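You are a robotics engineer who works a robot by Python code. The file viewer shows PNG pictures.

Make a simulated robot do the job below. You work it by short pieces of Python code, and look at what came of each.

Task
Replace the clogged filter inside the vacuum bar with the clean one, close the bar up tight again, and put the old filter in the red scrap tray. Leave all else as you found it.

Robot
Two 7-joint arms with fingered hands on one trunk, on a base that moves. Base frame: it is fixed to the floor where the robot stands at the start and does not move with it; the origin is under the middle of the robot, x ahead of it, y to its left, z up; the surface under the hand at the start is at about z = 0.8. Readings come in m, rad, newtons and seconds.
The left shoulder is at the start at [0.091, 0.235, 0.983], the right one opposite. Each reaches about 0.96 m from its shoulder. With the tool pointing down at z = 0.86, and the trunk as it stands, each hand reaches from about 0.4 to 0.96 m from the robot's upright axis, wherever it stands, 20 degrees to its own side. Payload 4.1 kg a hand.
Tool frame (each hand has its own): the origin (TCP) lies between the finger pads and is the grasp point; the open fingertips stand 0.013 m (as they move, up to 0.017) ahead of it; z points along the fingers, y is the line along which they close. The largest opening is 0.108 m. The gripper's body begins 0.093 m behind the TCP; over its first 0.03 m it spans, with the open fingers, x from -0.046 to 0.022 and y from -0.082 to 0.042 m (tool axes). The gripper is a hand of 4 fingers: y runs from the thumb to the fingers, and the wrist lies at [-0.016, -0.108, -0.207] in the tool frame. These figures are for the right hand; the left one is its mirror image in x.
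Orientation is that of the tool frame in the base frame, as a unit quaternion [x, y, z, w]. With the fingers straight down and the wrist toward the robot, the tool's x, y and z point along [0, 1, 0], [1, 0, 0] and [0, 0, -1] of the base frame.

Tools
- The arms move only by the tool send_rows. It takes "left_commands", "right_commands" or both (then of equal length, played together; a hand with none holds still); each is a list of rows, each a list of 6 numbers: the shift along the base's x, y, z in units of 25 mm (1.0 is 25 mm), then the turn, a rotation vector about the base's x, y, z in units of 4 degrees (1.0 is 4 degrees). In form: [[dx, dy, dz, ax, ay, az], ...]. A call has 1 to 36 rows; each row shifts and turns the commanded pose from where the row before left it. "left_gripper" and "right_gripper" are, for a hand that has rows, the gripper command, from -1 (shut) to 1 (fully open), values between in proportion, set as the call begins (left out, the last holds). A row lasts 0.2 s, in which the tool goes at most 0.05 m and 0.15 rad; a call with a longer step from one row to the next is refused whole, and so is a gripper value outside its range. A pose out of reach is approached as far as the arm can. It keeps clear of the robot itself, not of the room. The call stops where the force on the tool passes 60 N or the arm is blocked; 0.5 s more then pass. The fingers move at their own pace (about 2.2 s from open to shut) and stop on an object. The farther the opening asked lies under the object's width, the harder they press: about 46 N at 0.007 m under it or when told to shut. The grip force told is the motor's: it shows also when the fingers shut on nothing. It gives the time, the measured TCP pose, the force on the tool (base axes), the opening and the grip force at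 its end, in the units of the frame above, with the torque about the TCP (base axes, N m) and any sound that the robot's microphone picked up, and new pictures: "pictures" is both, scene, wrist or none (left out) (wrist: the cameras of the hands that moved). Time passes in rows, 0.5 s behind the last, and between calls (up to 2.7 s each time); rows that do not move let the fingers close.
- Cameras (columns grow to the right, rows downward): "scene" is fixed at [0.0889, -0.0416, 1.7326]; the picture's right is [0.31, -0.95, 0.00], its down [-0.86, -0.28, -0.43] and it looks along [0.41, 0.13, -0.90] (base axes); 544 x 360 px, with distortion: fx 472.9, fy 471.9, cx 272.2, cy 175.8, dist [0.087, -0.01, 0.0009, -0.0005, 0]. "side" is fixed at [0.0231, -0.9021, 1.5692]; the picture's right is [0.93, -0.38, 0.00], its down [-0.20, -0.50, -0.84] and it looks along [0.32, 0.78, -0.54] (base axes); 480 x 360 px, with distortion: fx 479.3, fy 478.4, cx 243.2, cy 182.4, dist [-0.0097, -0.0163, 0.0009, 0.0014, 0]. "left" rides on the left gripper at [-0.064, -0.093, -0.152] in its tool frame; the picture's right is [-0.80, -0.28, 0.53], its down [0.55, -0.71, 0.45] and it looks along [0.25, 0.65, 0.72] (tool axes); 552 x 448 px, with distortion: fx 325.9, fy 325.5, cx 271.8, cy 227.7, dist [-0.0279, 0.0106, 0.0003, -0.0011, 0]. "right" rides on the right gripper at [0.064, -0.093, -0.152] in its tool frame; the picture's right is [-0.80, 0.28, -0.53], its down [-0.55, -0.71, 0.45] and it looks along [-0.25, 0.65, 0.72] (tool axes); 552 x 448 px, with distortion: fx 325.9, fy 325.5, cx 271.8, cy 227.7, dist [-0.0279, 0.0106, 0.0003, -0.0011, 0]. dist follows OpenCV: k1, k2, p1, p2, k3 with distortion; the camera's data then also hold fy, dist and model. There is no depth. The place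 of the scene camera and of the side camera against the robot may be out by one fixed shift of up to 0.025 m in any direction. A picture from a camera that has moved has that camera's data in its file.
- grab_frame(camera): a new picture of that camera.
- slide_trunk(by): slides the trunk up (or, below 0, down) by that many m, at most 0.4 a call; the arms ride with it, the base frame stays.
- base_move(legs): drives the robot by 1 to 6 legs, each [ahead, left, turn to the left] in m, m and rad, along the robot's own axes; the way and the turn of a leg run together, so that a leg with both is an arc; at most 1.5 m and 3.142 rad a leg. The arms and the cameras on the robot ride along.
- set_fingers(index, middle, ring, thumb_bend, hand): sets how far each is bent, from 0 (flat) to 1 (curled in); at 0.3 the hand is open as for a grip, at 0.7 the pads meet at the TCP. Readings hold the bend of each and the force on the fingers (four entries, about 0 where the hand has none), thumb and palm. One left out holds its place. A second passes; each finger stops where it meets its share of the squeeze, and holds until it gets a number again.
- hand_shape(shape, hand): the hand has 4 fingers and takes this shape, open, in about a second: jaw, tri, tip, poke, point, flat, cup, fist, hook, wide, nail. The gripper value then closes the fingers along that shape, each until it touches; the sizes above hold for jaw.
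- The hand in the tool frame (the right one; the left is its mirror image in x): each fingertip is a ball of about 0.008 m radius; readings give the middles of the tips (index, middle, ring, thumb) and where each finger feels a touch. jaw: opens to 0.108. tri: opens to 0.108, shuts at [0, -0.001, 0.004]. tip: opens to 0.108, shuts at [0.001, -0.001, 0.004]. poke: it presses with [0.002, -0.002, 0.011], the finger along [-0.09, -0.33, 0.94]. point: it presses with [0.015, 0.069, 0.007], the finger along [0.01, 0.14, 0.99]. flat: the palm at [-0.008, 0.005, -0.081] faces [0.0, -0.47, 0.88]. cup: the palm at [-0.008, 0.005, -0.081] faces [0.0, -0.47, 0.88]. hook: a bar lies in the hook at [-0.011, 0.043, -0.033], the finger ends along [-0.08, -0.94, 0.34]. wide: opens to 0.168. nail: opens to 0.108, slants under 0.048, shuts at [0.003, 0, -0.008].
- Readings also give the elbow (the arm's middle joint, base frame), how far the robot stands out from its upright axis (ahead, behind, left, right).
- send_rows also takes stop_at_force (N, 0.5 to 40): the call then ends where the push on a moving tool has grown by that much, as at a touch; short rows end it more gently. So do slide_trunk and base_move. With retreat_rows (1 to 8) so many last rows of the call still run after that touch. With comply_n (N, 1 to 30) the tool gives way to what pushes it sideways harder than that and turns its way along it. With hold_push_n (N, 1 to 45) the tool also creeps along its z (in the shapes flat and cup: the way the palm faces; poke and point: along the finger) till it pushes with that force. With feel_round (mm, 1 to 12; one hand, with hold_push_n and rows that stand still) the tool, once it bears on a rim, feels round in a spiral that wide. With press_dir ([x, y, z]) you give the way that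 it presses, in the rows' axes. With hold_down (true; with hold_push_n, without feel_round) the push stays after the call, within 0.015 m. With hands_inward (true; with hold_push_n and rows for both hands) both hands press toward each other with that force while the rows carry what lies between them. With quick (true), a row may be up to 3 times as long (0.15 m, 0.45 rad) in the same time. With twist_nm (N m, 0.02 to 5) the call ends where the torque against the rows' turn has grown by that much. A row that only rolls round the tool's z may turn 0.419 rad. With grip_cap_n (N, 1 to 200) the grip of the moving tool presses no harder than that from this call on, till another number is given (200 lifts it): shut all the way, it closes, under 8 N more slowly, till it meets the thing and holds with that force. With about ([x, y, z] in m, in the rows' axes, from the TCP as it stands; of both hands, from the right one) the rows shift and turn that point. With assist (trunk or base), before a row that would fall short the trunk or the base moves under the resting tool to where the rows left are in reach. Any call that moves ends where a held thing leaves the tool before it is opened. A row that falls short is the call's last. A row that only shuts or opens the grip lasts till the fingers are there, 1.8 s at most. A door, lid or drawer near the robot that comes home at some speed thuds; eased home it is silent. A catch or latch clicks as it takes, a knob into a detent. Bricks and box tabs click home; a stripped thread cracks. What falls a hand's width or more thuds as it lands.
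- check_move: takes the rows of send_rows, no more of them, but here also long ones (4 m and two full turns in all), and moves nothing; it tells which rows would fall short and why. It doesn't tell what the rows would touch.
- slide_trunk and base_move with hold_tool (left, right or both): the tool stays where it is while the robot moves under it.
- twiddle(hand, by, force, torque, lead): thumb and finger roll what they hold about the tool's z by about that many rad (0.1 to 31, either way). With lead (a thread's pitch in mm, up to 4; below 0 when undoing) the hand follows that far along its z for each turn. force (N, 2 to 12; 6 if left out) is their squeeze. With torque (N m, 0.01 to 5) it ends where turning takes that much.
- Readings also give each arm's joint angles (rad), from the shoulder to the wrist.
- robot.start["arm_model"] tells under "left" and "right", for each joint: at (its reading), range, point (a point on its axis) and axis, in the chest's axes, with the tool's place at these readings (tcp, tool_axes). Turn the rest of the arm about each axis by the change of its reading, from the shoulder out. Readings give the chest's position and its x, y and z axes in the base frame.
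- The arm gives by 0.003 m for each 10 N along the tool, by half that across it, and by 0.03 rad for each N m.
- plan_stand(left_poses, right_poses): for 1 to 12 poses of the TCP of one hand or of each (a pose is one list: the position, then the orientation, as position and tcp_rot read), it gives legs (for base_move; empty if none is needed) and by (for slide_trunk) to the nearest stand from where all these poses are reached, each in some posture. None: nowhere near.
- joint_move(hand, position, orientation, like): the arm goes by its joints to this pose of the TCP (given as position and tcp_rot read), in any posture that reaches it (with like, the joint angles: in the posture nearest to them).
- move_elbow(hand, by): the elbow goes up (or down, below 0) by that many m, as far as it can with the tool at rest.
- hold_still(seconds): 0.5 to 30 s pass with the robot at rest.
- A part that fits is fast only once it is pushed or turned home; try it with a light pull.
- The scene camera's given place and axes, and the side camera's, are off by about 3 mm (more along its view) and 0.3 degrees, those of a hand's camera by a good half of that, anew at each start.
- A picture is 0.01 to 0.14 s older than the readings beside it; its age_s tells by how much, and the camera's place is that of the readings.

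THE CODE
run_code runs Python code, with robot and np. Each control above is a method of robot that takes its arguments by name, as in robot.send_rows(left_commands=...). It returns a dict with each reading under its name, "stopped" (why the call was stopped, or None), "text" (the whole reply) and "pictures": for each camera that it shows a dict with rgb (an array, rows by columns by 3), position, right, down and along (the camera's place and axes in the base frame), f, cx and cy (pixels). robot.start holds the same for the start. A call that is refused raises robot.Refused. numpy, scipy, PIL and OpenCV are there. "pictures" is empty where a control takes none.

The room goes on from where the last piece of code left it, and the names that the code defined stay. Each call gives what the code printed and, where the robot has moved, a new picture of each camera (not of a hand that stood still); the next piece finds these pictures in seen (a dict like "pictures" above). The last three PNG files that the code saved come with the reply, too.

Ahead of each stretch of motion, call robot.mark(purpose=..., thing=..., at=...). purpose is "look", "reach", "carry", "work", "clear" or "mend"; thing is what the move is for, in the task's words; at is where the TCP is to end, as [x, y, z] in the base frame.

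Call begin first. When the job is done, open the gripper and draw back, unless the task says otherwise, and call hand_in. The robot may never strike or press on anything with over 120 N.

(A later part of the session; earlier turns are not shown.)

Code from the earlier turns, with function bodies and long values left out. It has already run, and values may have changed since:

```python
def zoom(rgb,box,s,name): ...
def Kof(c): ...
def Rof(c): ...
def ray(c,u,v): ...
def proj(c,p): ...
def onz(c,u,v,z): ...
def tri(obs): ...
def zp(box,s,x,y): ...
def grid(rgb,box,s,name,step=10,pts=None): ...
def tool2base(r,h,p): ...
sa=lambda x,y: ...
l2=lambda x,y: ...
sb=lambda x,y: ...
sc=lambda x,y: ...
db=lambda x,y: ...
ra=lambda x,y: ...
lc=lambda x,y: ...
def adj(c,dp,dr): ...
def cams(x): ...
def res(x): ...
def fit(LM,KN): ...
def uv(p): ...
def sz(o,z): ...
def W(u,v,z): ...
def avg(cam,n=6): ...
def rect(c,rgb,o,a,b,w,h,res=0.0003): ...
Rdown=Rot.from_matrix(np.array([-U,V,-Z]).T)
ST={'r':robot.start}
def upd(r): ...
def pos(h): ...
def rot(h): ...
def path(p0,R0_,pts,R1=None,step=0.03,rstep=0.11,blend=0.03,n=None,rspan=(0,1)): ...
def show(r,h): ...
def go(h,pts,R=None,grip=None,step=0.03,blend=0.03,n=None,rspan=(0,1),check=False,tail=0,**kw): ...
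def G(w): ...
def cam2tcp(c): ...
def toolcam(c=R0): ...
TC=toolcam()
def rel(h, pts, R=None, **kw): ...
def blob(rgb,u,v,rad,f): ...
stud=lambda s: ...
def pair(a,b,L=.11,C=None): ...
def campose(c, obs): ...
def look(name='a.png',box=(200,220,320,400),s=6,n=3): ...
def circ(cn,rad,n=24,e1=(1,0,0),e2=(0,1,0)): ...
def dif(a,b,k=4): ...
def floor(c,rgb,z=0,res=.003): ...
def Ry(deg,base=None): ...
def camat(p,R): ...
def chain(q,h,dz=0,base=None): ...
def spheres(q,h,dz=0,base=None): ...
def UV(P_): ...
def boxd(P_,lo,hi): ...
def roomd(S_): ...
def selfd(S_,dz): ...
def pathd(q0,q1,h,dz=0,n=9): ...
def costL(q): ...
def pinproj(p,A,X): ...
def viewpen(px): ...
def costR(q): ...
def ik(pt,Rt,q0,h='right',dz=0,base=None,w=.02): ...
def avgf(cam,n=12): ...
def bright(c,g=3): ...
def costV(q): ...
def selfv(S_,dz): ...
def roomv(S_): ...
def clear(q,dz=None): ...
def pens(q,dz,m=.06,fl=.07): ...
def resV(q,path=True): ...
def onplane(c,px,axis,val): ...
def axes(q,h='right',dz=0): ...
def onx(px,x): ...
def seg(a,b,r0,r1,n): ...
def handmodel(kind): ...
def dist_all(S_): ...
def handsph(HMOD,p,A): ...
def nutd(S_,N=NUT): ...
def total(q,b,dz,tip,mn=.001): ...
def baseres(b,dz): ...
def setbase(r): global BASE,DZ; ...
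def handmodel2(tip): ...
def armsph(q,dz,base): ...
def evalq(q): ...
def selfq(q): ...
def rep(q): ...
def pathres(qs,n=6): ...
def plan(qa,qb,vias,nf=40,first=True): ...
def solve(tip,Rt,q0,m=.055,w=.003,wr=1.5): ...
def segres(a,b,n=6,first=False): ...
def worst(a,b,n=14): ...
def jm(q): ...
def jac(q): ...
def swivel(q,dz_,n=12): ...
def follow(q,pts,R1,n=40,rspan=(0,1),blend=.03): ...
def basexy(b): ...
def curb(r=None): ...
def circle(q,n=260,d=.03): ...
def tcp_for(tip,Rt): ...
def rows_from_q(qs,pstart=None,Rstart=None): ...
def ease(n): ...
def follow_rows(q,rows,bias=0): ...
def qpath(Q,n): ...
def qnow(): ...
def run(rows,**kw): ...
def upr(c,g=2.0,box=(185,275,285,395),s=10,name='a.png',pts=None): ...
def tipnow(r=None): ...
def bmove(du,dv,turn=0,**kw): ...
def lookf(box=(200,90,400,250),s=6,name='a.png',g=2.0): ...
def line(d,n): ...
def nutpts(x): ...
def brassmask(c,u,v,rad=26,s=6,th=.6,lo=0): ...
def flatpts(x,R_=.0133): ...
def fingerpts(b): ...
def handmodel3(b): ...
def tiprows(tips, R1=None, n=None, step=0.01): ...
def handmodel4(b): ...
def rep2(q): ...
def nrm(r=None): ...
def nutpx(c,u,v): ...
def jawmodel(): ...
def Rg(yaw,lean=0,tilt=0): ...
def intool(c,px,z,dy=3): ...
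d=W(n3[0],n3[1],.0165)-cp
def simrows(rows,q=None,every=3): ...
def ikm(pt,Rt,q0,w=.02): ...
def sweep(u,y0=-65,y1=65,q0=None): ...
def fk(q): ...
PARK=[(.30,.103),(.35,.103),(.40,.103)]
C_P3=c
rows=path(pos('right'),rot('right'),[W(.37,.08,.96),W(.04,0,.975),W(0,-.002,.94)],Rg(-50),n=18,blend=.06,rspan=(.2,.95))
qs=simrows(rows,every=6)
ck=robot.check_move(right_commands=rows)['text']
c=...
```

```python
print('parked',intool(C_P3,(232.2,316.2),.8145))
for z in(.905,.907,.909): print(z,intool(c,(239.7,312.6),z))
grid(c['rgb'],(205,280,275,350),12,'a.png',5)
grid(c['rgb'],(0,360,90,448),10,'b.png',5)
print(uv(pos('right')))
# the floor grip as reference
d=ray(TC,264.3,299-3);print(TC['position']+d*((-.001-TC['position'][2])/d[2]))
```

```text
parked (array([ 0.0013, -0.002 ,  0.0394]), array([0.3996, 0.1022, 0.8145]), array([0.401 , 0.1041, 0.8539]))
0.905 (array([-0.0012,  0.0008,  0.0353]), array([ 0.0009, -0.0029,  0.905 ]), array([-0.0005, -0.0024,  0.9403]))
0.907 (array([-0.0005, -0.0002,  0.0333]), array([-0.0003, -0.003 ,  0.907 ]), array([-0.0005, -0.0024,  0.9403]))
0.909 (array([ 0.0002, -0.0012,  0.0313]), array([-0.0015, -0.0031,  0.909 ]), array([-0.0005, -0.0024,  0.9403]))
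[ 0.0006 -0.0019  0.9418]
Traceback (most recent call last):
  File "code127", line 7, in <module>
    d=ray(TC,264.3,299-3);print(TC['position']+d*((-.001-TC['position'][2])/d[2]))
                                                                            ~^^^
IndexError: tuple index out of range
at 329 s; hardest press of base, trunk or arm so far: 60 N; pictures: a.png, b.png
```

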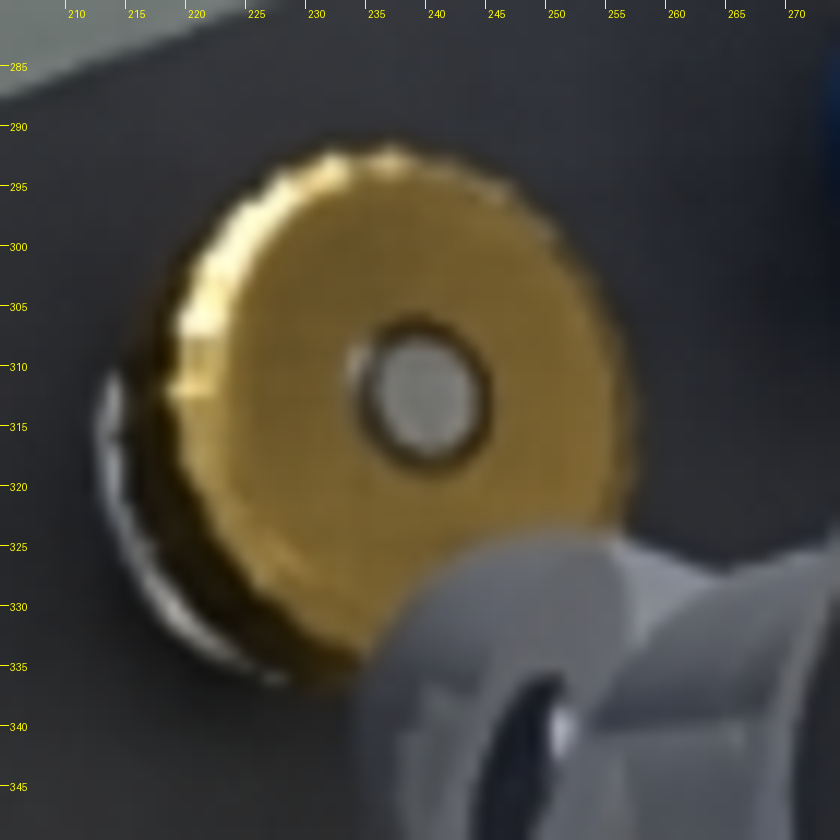

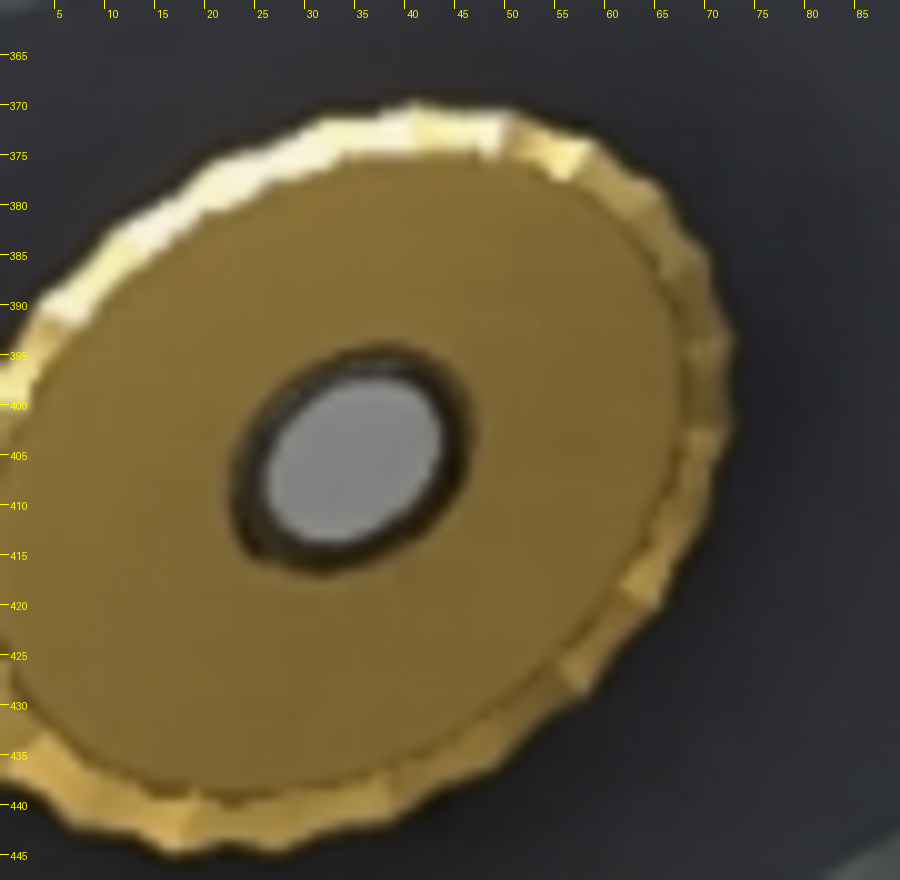

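```python
def yawnow(): return np.degrees((rot('right')*Rdown.inv()).as_rotvec()[2])
def info(r=None):
    r=r or ST['r'];t=r.get('right_touch')
    print('t',r['t'],'uv',uv(r['right_position']).round(4),'yaw %.1f'%yawnow(),'F',r['right_force'],'Tz',r['right_wrist_torque'],'open',r['right_opening'],'ff',r['right_finger forces'][:5],'stop',(r['stopped'] or '')[:70])
    print('     tips',r['right_fingertips'][:2],r['right_fingertips'][3],'touch',t)
    for l in r['text'].split('\n'):
        if 'sound' in l or 'heard' in l or 'microphone' in l: print('     ',l)
def sr(rows,**kw):
    r=upd(robot.send_rows(right_commands=rows,**kw));info(r);return r
def turnrows(deg,n): 
    t=(np.arange(n)+.5)/n; w=np.minimum(1,np.minimum(t,1-t)/.3) if n>3 else np.ones(n); w=w/w.sum()
    return [[0,0,0,0,0,float(deg*x/4)] for x in w]
ZR=[[0]*6]
d=rot('right').apply([-.0005,-.0002,.0343])
r=sr(path(pos('right'),rot('right'),[pos('right')+d],Rg(-55),n=6),stop_at_force=5)
if r['stopped'] is None:
    c=avgf('right',2);c=avgf('right',6);grid(c['rgb'],(195,225,335,365),6,'a.png',10)
```

```text
t 331.5 uv [-0.0008 -0.002   0.9072] yaw -54.7 F [1.7, 3.0, 2.4] Tz [-0.12, -0.01, 0.08] open 0.0338 ff [0.1, 2.9, 0.1, 0.0, 0.0] stop 
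     tips [[0.01, 0.0248, 0.0051], [-0.0092, 0.0238, 0.0039]] [-0.0014, -0.0247, 0.0027] touch [None, [-0.0161, 0.0433, -0.0091], None, None]
at 332 s; hardest press of base, trunk or arm so far: 60 N; pictures: scene, right, side, a.png
```

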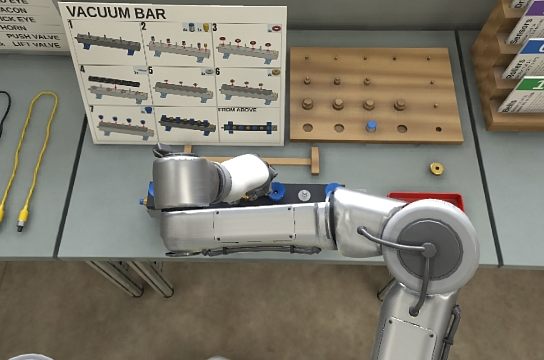

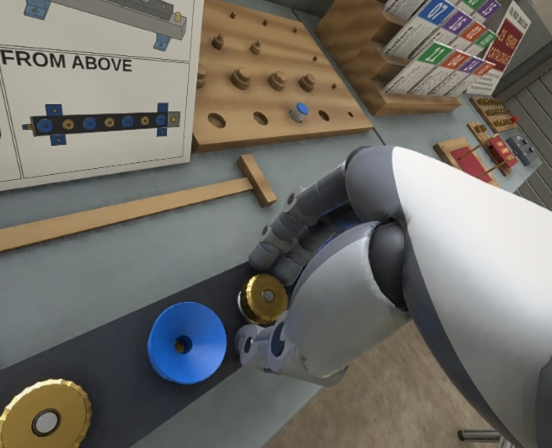

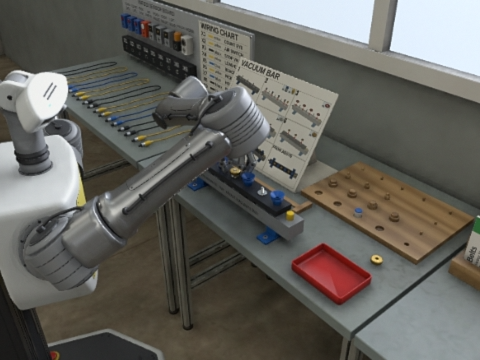

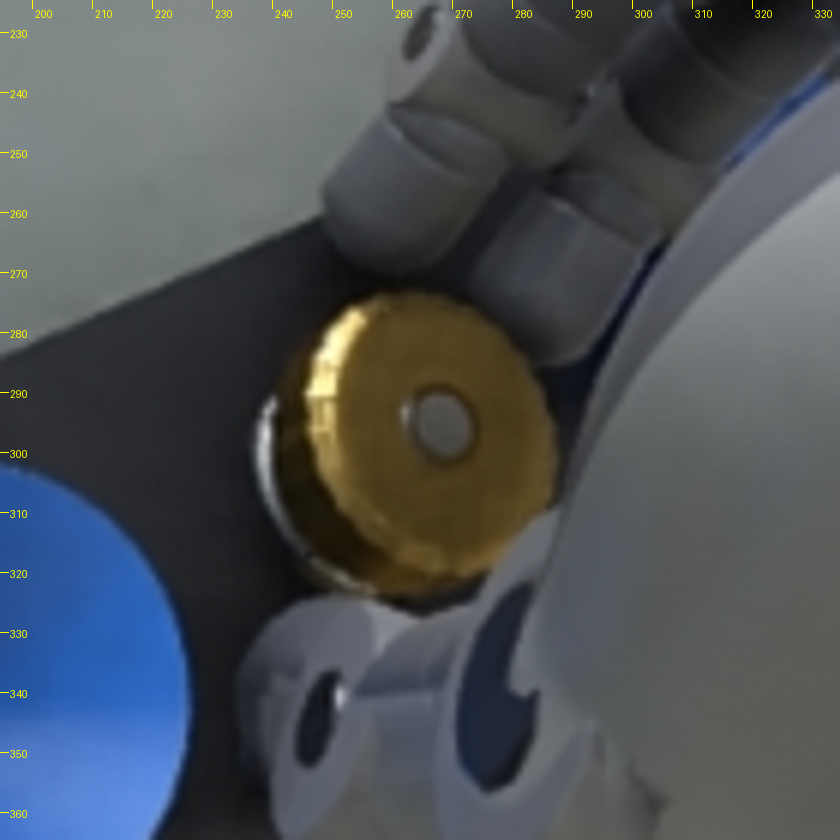

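```python
robot.mark(purpose='work',thing='undo the middle nut',at=list(pos('right')))
r=sr(ZR,right_gripper=-1,grip_cap_n=25)
r=sr(turnrows(30,10),twist_nm=.25)
c=avgf('right',2);c=avgf('right',6);grid(c['rgb'],(195,225,335,365),6,'a.png',10)
```

```text
t 333.4 uv [-0.0007 -0.0025  0.9068] yaw -54.5 F [-0.2, 3.6, 0.0] Tz [-0.04, 0.01, 0.17] open 0.0201 ff [10.9, 12.7, 0.0, 0.1, 22.8] stop 
     tips [[0.009, 0.0162, 0.0035], [-0.0098, 0.0168, 0.0025]] [-0.0005, -0.018, 0.0038] touch [[0.0061, 0.0133, 0.0044], [-0.0082, 0.0111, 0.0031], None, [-0.0001, -0.013, 0.0018]]
t 335.9 uv [-0.0005 -0.0021  0.9068] yaw -25.1 F [-4.3, -0.1, 0.6] Tz [0.03, -0.01, -0.02] open 0.0193 ff [10.9, 12.2, 0.1, 0.0, 24.3] stop 
     tips [[0.009, 0.0162, 0.0035], [-0.0087, 0.0165, 0.0034]] [-0.0007, -0.0187, 0.0024] touch [[0.006, 0.0124, 0.0037], [-0.0067, 0.0122, 0.0029], None, [0.0006, -0.014, 0.0035]]
at 336 s; hardest press of base, trunk or arm so far: 60 N; pictures: scene, right, side, a.png
```

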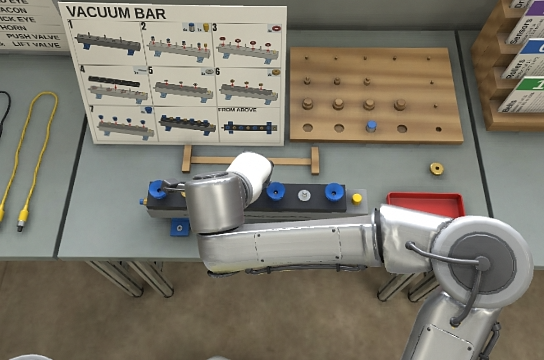

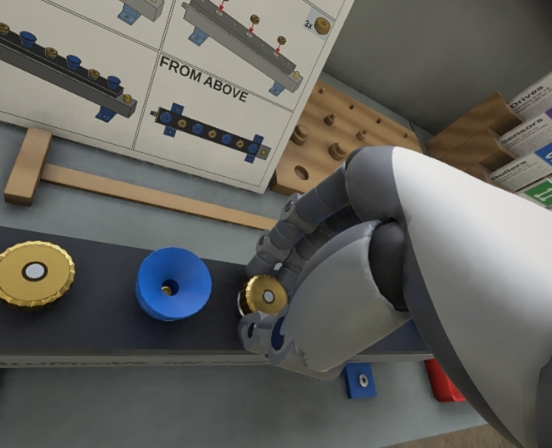

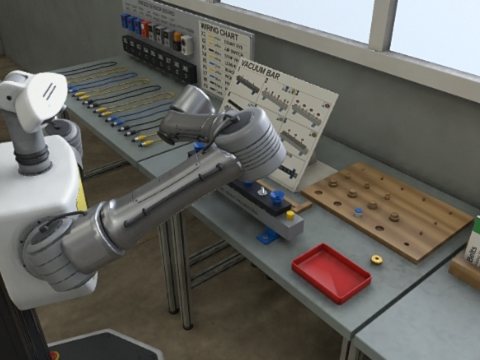

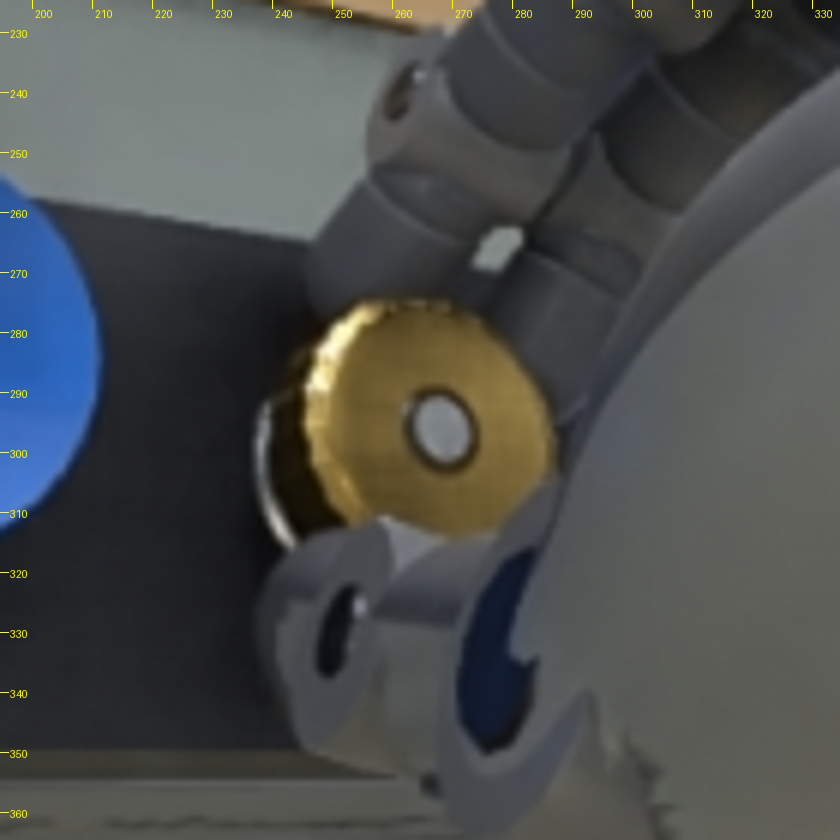

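```python
TURN=30.
r=sr(turnrows(45-yawnow(),6),grip_cap_n=9);TURN+=70
def stroke(sg=1,amp=45,lead=.00125,cap=9,op=.030,dxy=(0,0),verbose=True,**kw):
    # sg=+1 undo (counter-clockwise), -1 tighten
    global TURN
    f=sr if verbose else (lambda rows,**k:upd(robot.send_rows(right_commands=rows,**k)))
    dz=sg*lead*2*amp/360
    r=f([[0]*6,[dxy[0]/.025,dxy[1]/.025,dz/.025,0,0,0]]+turnrows(-sg*amp-YC[0],5),right_gripper=G(op));YC[0]=-sg*amp
    if r['stopped']: return r,None
    r2=f(ZR*2+turnrows(sg*2*amp,6),right_gripper=-1,grip_cap_n=cap,**kw);YC[0]=sg*amp;TURN+=2*amp
    return r,r2
YC=[45.]
for k in range(2):
    a,b=stroke()
    if a['stopped'] or b['stopped']: break
c=avgf('right',2);c=avgf('right',6);grid(c['rgb'],(195,225,335,365),6,'a.png',10)
```

```text
t 337.6 uv [ 0.0001 -0.002   0.909 ] yaw 45.3 F [-2.5, -2.0, 0.8] Tz [-0.01, 0.0, -0.03] open 0.0202 ff [4.3, 3.9, 0.0, 0.0, 8.5] stop 
     tips [[0.0096, 0.016, 0.004], [-0.0092, 0.0173, 0.0032]] [-0.0012, -0.0192, 0.0024] touch [[0.0074, 0.0113, 0.0029], [-0.0067, 0.0117, 0.004], None, [0.0007, -0.0134, 0.0031]]
Traceback (most recent call last):
  File "code130", line 14, in <module>
    a,b=stroke()
        ~~~~~~^^
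  File "code130", line 8, in stroke
    r=f([[0]*6,[dxy[0]/.025,dxy[1]/.025,dz/.025,0,0,0]]+turnrows(-sg*amp-YC[0],5),right_gripper=G(op));YC[0]=-sg*amp
  File "code128", line 9, in sr
    r=upd(robot.send_rows(right_commands=rows,**kw));info(r);return r
          ~~~~~~~~~~~~~~~^^^^^^^^^^^^^^^^^^^^^^^^^^
Refused: row 4 steps farther than a row can; nothing moved
at 338 s; hardest press of base, trunk or arm so far: 60 N; pictures: scene, right, side
```

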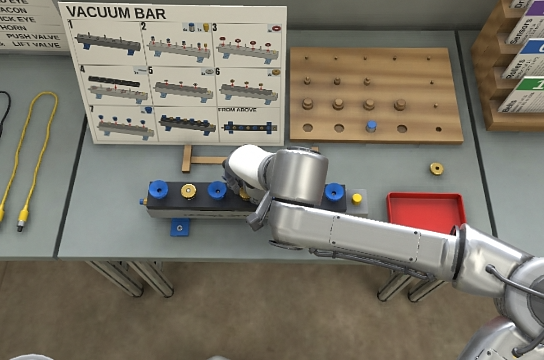

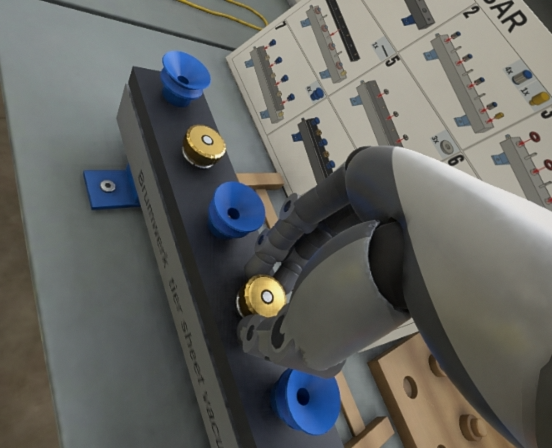

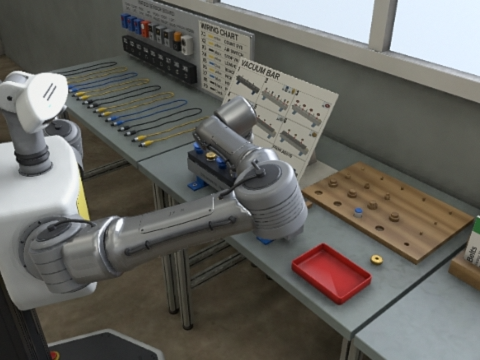

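```python
def stroke(sg=1,amp=45,lead=.00125,cap=9,op=.030,dxy=(0,0),verbose=True,**kw):
    # sg=+1 undo (counter-clockwise), -1 tighten
    global TURN
    f=sr if verbose else (lambda rows,**k:upd(robot.send_rows(right_commands=rows,**k)))
    dz=sg*lead*2*amp/360
    r=f([[0]*6,[dxy[0]/.025,dxy[1]/.025,dz/.025,0,0,0]]+turnrows(-sg*amp-YC[0],6),right_gripper=G(op));YC[0]=-sg*amp
    if r['stopped']: return r,None
    r2=f(ZR*2+turnrows(sg*2*amp,6),right_gripper=-1,grip_cap_n=cap,**kw);YC[0]=sg*amp;TURN+=2*amp
    return r,r2
for k in range(2):
    a,b=stroke()
    if a['stopped'] or b['stopped']: break
c=avgf('right',2);c=avgf('right',6);grid(c['rgb'],(195,225,335,365),6,'a.png',10)
```

```text
t 340.6 uv [ 0.0008 -0.0003  0.9069] yaw -44.6 F [0.3, 0.4, -0.4] Tz [0.02, 0.0, 0.01] open 0.031 ff [0.1, 0.0, 0.0, 0.0, 0.1] stop 
     tips [[0.0091, 0.024, 0.0041], [-0.0097, 0.0233, 0.0043]] [-0.0013, -0.0247, 0.003] touch None
t 343.1 uv [-0.0003 -0.0027  0.9058] yaw 45.5 F [-3.5, 2.7, 0.8] Tz [0.04, 0.04, -0.06] open 0.0186 ff [4.8, 4.3, 0.0, 0.0, 8.8] stop 
     tips [[0.0096, 0.0157, 0.0038], [-0.0096, 0.0141, 0.0036]] [-0.0008, -0.0205, 0.0032] touch [[0.0075, 0.0117, 0.0038], [-0.0063, 0.0099, 0.0041], None, [-0.0007, -0.014, 0.0032]]
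t 347.0 uv [-0.     -0.0029  0.9061] yaw -44.7 F [-0.7, -0.1, -0.4] Tz [0.01, 0.0, 0.0] open 0.0292 ff [0.0, 0.0, 0.0, 0.0, 0.1] stop 
     tips [[0.0096, 0.0226, 0.0041], [-0.0091, 0.0218, 0.0042]] [-0.0015, -0.0233, 0.0024] touch None
t 349.7 uv [ 0.0014 -0.0025  0.9068] yaw 45.3 F [-2.8, -0.9, 0.0] Tz [-0.05, 0.03, -0.01] open 0.0197 ff [3.7, 5.0, 0.0, 0.1, 9.8] stop 
     tips [[0.0089, 0.0168, 0.0042], [-0.0094, 0.0169, 0.0036]] [-0.0007, -0.019, 0.0031] touch [[0.0071, 0.0117, 0.0031], [-0.0061, 0.0121, 0.0048], None, [-0.0007, -0.0146, 0.0033]]
at 350 s; hardest press of base, trunk or arm so far: 60 N; pictures: scene, side, a.png
```

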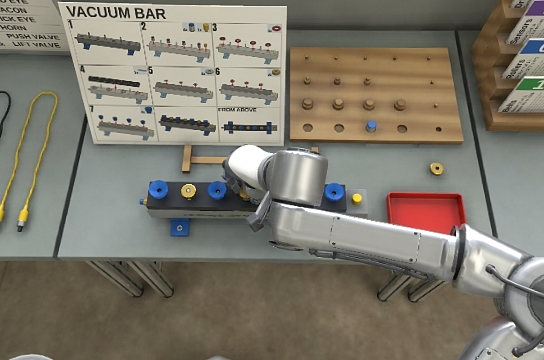

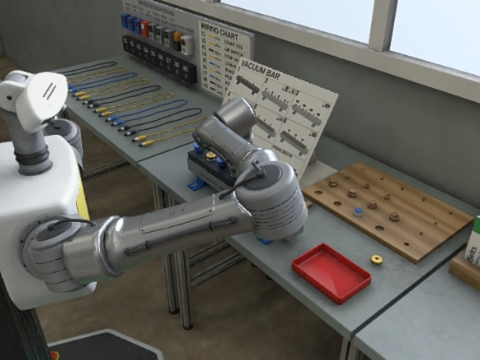

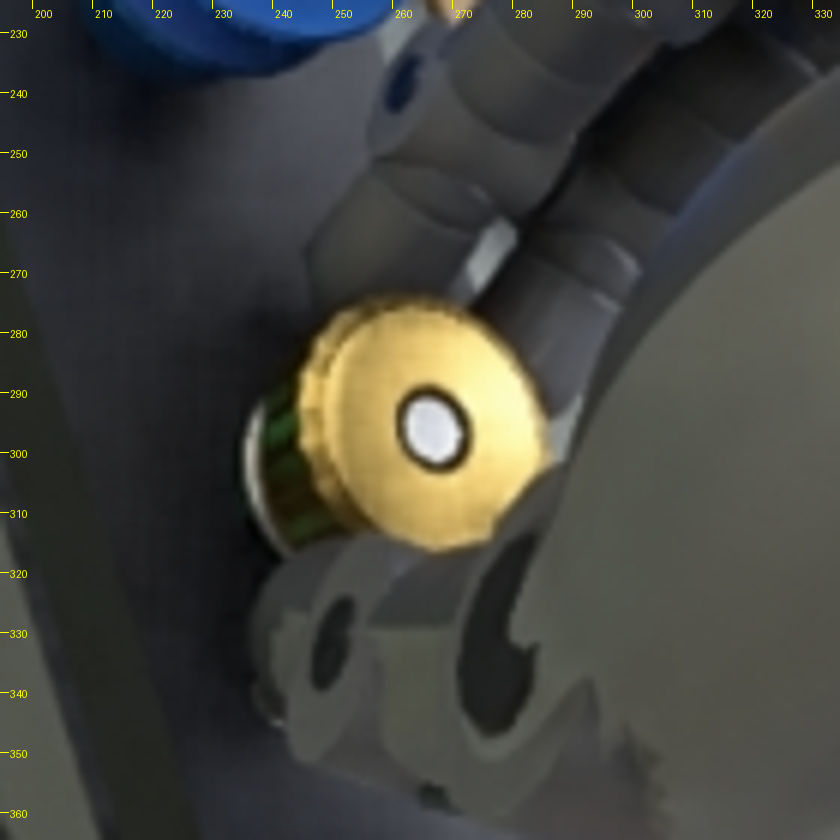

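```python
def brief(a,b):
    print(int(TURN),'open:',a['right_force'],max(a['right_finger forces']),a['right_opening'],'| grip:',uv(b['right_position']).round(4),b['right_force'],b['right_wrist_torque'][2],b['right_opening'],[t and t[2] for t in b.get('right_touch',[])],b['stopped'])
    for r in(a,b):
        for l in r['text'].split('\n'):
            if 'sound' in l or 'heard' in l or 'microphone' in l: print('     ',l)
def strokes(n,**kw):
    for k in range(n):
        a,b=stroke(verbose=False,**kw)
        if b is None: info(a);return False
        brief(a,b)
        if b['stopped'] or np.linalg.norm(b['right_force'])>10 or max(a['right_finger forces'])>3 or not .015<b['right_opening']<.025: print('CHECK');return False
    return True
strokes(6)
c=avgf('right',2);c=avgf('right',6);grid(c['rgb'],(225,255,305,335),11,'a.png',10)
```

```text
370 open: [1.0, 0.4, -1.0] 0.1 0.0299 | grip: [-0.0007 -0.0015  0.9075] [-1.6, 4.0, -0.3] -0.05 0.0171 [0.0058, 0.0048, None, 0.0034] None
460 open: [-0.6, -0.4, -0.6] 0.1 0.0301 | grip: [-0.0002 -0.0023  0.9069] [-0.6, 2.5, 0.1] -0.01 0.019 [0.0044, 0.005, None, 0.0031] None
550 open: [0.5, -0.4, -0.1] 0.1 0.0292 | grip: [-0.0004 -0.0019  0.9094] [-1.3, 3.4, 2.6] 0.01 0.0185 [0.0046, 0.0039, None, 0.003] None
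640 open: [-0.2, 1.1, -0.3] 0.1 0.0296 | grip: [-0.0002 -0.0022  0.9077] [-1.9, 2.5, 1.1] -0.07 0.0201 [0.0046, 0.0041, None, 0.0036] None
730 open: [0.2, -0.1, 0.4] 0.1 0.0301 | grip: [ 0.0003 -0.0031  0.9076] [-3.4, 3.4, 0.6] -0.03 0.0203 [0.0045, 0.0036, None, 0.0033] None
820 open: [-0.4, -0.2, -0.6] 0.1 0.0293 | grip: [ 0.0009 -0.0021  0.9086] [-3.1, -0.4, 1.4] -0.04 0.021 [0.0043, 0.0038, None, 0.0032] None
at 384 s; hardest press of base, trunk or arm so far: 60 N; pictures: scene, side, a.png
```

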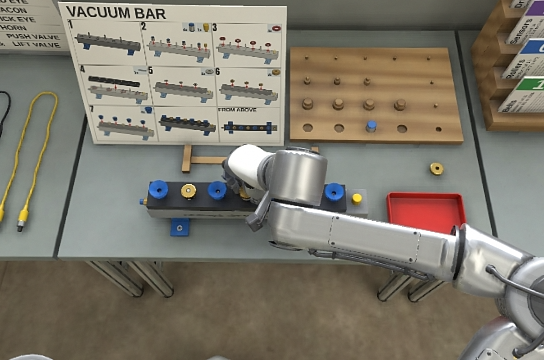

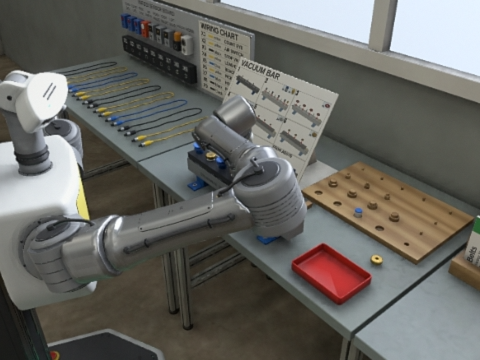

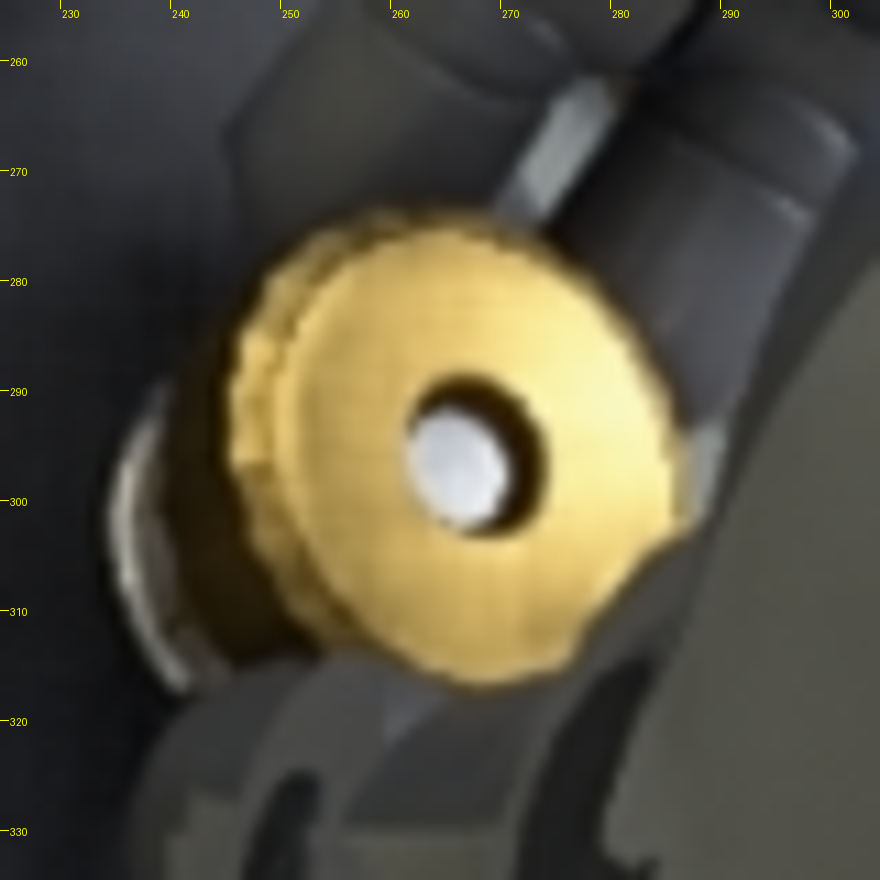

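```python
if strokes(1,dxy=(-.0006,0)): strokes(7)
c=avgf('right',2);c=avgf('right',6);grid(c['rgb'],(225,255,305,335),11,'a.png',10)
```

```text
910 open: [-0.2, 0.1, -0.1] 0.1 0.0295 | grip: [ 0.0004 -0.0033  0.9089] [-3.1, -1.3, 2.2] -0.03 0.0218 [0.0044, 0.0047, None, 0.0028] None
1000 open: [0.3, 0.2, 0.1] 0.1 0.0302 | grip: [-0.0005 -0.0017  0.9094] [-3.5, -0.4, 0.4] -0.01 0.0206 [0.0039, 0.0043, None, 0.003] None
1090 open: [-0.1, 0.7, 1.0] 0.0 0.0308 | grip: [ 0.0009 -0.0023  0.9098] [-2.3, -1.7, 1.6] -0.04 0.0208 [0.0038, 0.0041, None, 0.0022] None
1180 open: [0.2, -0.6, -0.2] 0.1 0.0296 | grip: [-0.0008 -0.0027  0.9102] [1.4, 1.8, -0.4] -0.02 0.0215 [0.0039, 0.0045, None, 0.0031] None
1270 open: [-1.1, 0.3, -0.1] 0.1 0.0304 | grip: [ 0.0001 -0.0041  0.9103] [-0.6, -0.5, 0.6] -0.02 0.0205 [0.0036, 0.004, None, 0.0025] None
1360 open: [0.0, -0.3, -0.1] 0.1 0.03 | grip: [-0.0001 -0.0024  0.9114] [-4.4, -0.6, 1.0] -0.05 0.019 [0.0036, 0.0045, None, 0.0023] None
1450 open: [0.8, -0.2, -0.8] 0.1 0.0312 | grip: [ 0.0001 -0.0024  0.9126] [-1.2, -1.4, 0.5] -0.04 0.0212 [0.0044, 0.0041, None, 0.0024] None
1540 open: [-0.4, 0.1, 0.2] 0.0 0.0314 | grip: [-0.0001 -0.0024  0.9117] [0.0, 0.6, 0.3] -0.02 0.02 [0.0035, 0.0041, None, 0.0031] None
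at 429 s; hardest press of base, trunk or arm so far: 60 N; pictures: scene, side, a.png
```

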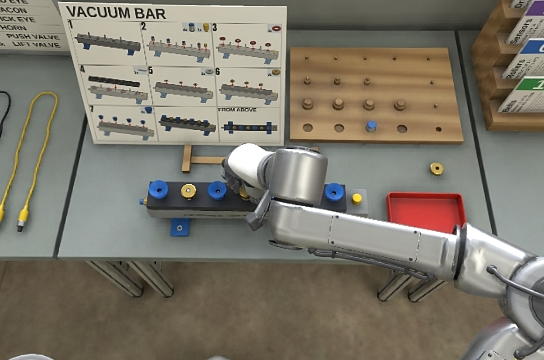

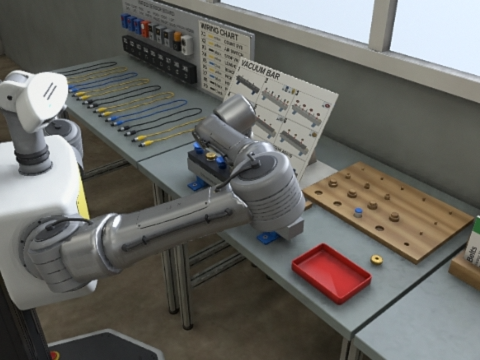

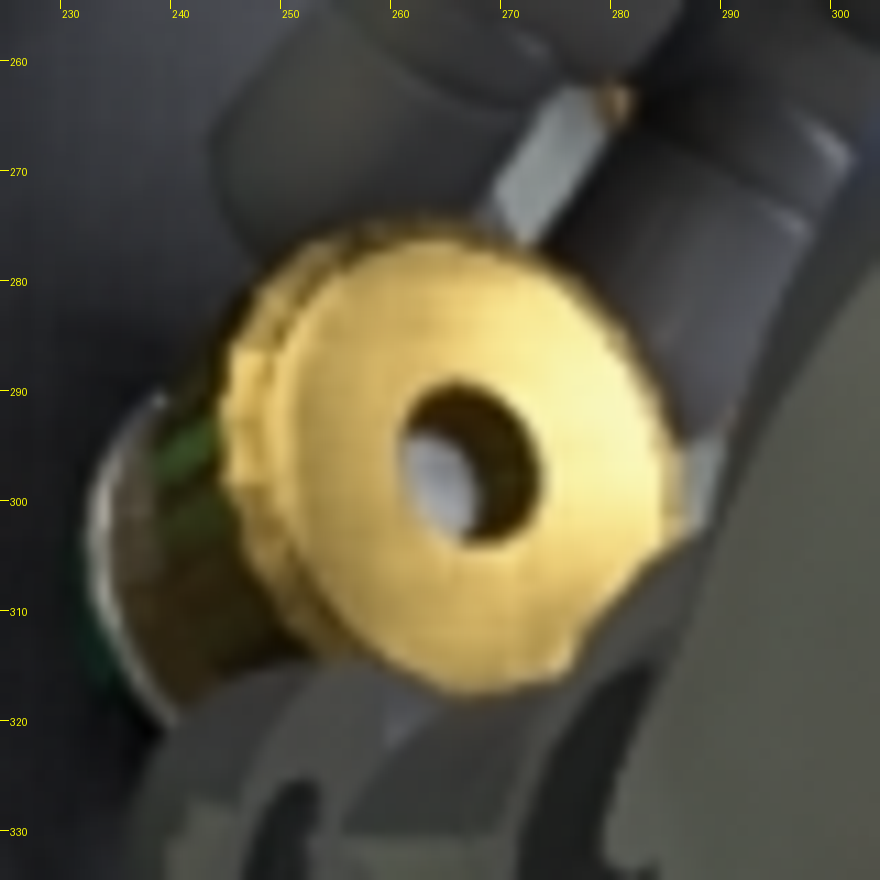

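```python
r=sr(line((0,0,.014),10),stop_at_force=3)
c=avgf('right',2);c=avgf('right',6);grid(c['rgb'],(215,255,305,345),10,'a.png',10)
```

```text
t 431.7 uv [-0.0005 -0.0024  0.9255] yaw 44.9 F [1.4, 0.1, -0.4] Tz [-0.05, 0.0, 0.0] open 0.0212 ff [4.9, 2.8, 0.0, 0.0, 7.2] stop 
     tips [[0.0094, 0.0158, 0.0037], [-0.0086, 0.0165, 0.0032]] [-0.0016, -0.0197, 0.003] touch [[0.0074, 0.0105, 0.0043], [-0.006, 0.0114, 0.0038], None, [-0.0008, -0.0138, 0.003]]
at 432 s; hardest press of base, trunk or arm so far: 60 N; pictures: scene, right, side, a.png
```

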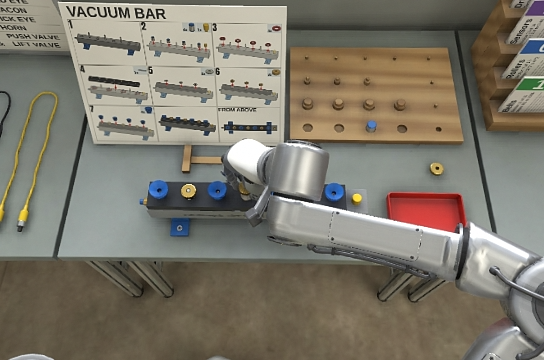

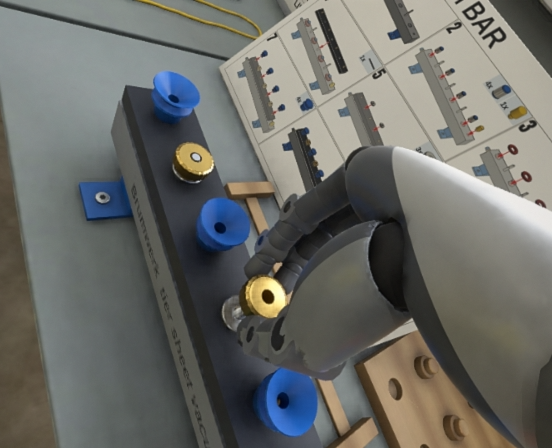

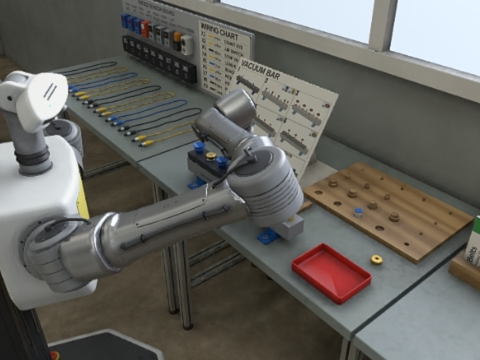

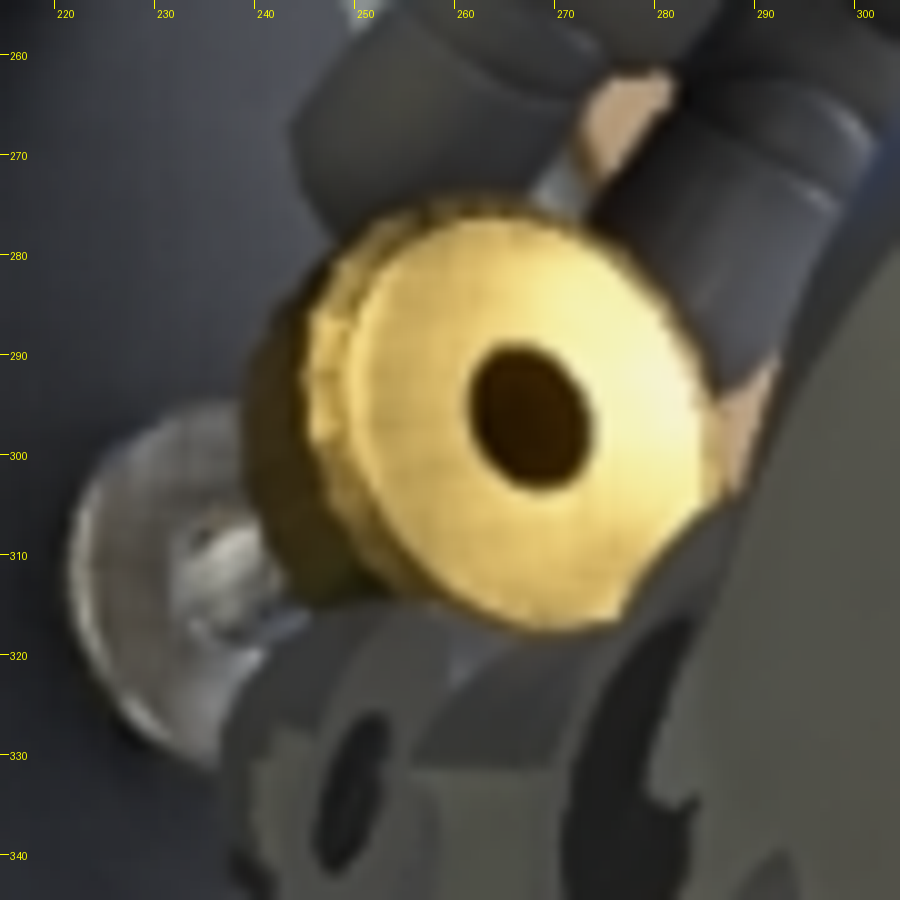

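```python
def carry(pts,R1,n=None,rspan=(.1,.8),blend=.04,step=.035,minarm=.04,**kw):
    rows=path(pos('right'),rot('right'),[W(*p) for p in pts],R1,n=n,blend=blend,rspan=rspan,step=step)
    ck=robot.check_move(right_commands=rows)['text'];qs=follow_rows(qnow(),rows);m=min(rep(q)['arm'] for q in qs)
    if not ck.startswith('every row') or m<minarm: print('NOT MOVED',ck[:300],m);return None
    r=sr(rows,**kw);print('     elbow',uv(r['right_elbow']).round(2),qnow().round(2));return r
robot.mark(purpose='carry',thing='middle nut',at=list(W(*PARK[1],.814)))
r=carry([(0,0,.96),(.12,.07,.965),(.33,.10,.93),(*PARK[1],.86),(*PARK[1],.822)],Rg(0),n=20)
if r and not r['stopped']:
    r=sr(line((0,0,-.011),6),stop_at_force=2)
    c=avgf('right',2);c=avgf('right',6);grid(c['rgb'],(215,255,305,345),10,'a.png',10)
```

```text
t 436.2 uv [0.3511 0.102  0.8212] yaw 0.5 F [-0.6, 0.2, -0.3] Tz [-0.01, 0.0, 0.02] open 0.021 ff [4.9, 3.0, 0.0, 0.0, 7.3] stop 
     tips [[0.0094, 0.0158, 0.0037], [-0.0086, 0.0165, 0.0032]] [-0.0016, -0.0197, 0.003] touch [[0.0073, 0.0105, 0.004], [-0.0055, 0.0117, 0.0038], None, [-0.0009, -0.0141, 0.0033]]
     elbow [ 0.48 -0.33  1.08] [ 1.61  1.12 -1.6   1.8   1.28 -0.82  0.85]
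t 438.0 uv [0.3509 0.1028 0.8129] yaw 0.5 F [0.8, -0.2, -0.5] Tz [-0.01, -0.03, 0.01] open 0.021 ff [5.6, 2.9, 0.0, 0.0, 6.7] stop stopped in row 6 (right hand): the force on the tool changed by as muc
     tips [[0.0094, 0.0158, 0.0037], [-0.0086, 0.0165, 0.0032]] [-0.0016, -0.0197, 0.003] touch [[0.007, 0.0123, 0.006], [-0.006, 0.0118, 0.004], None, [-0.0007, -0.0139, 0.0029]]
at 438 s; hardest press of base, trunk or arm so far: 60 N; pictures: scene, right, side, a.png
```

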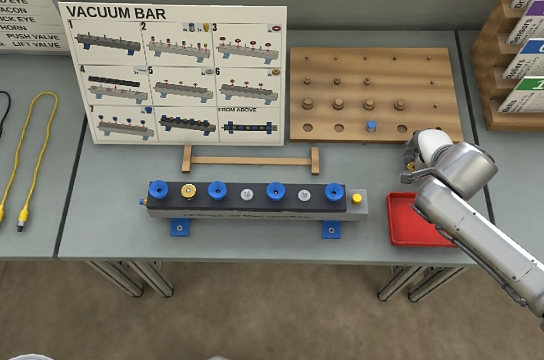

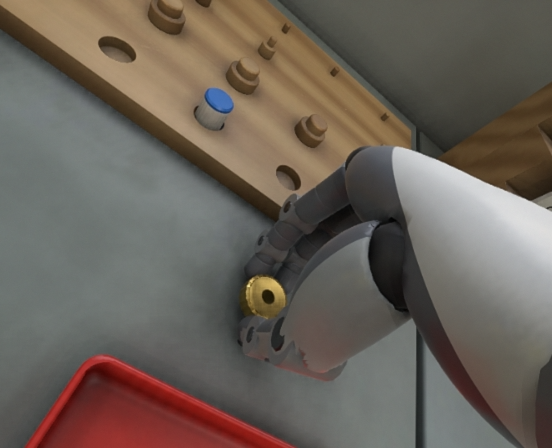

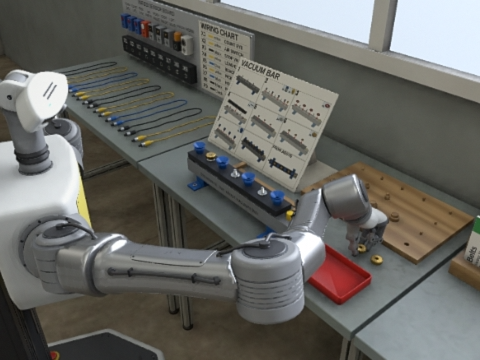

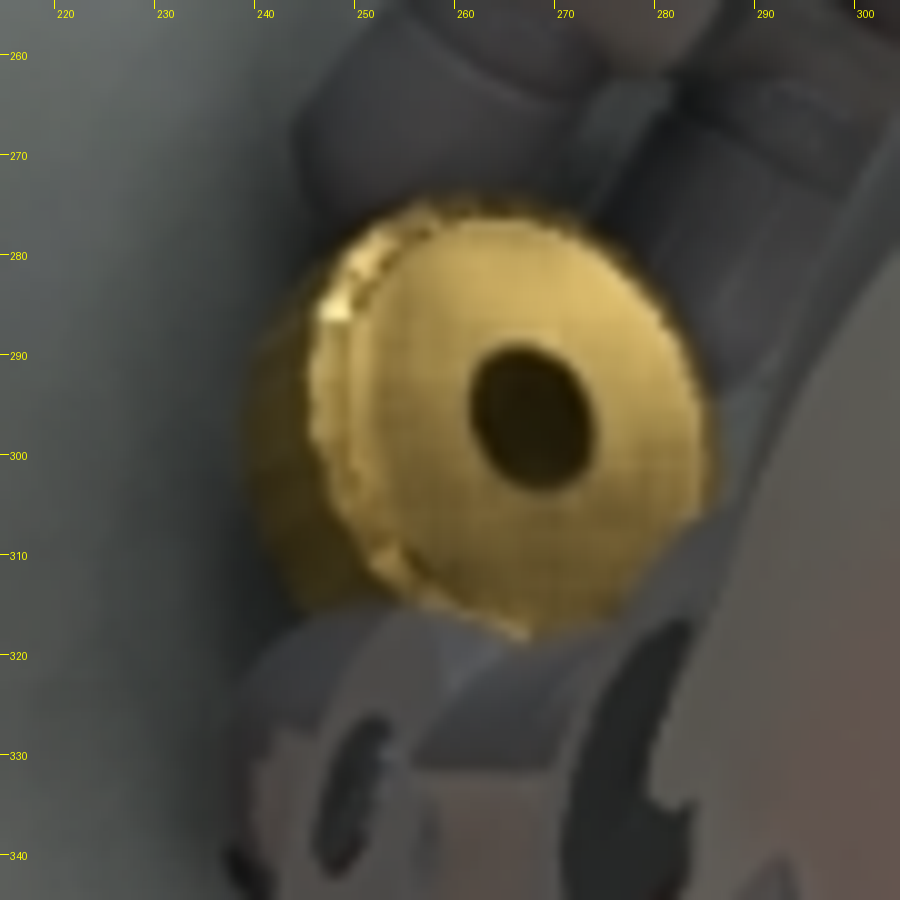

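```python
def leave(pts,R1,grip,n=None,pre=2,rspan=(.2,.95),blend=.04,step=.035,minarm=.04,**kw):
    rows=ZR*pre+path(pos('right'),rot('right'),[W(*p) for p in pts],R1,n=n,blend=blend,rspan=rspan,step=step)
    ck=robot.check_move(right_commands=rows)['text'];qs=follow_rows(qnow(),rows);m=min(rep(q)['arm'] for q in qs)
    if not ck.startswith('every row') or m<minarm: print('NOT MOVED',ck[:300],m);return None
    r=sr(rows,right_gripper=grip,**kw);print('     elbow',uv(r['right_elbow']).round(2),qnow().round(2));return r
robot.mark(purpose='reach',thing='left nut',at=list(W(-.11,-.002,.906)))
r=leave([(.351,.103,.88),(.30,.08,.96),(-.07,0,.975),(-.11,-.002,.94)],Rg(-45),G(.033),n=24)
if r:
    c=avgf('right',2);c=avgf('right',8);grid(c['rgb'],(195,270,285,360),10,'a.png',5)
```

```text
t 444.4 uv [-0.1112 -0.0022  0.9397] yaw -45.3 F [-0.6, 0.5, 0.6] Tz [0.0, -0.02, 0.03] open 0.0331 ff [0.0, 0.0, 0.1, 0.0, 0.0] stop 
     tips [[0.0087, 0.0233, 0.0041], [-0.0089, 0.0239, 0.0038]] [-0.0024, -0.0247, 0.0034] touch None
     elbow [ 0.14 -0.2   1.22] [ 2.25  0.26 -1.47  1.78  1.7  -1.66  2.36]
at 444 s; hardest press of base, trunk or arm so far: 60 N; pictures: scene, right, side, a.png
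```

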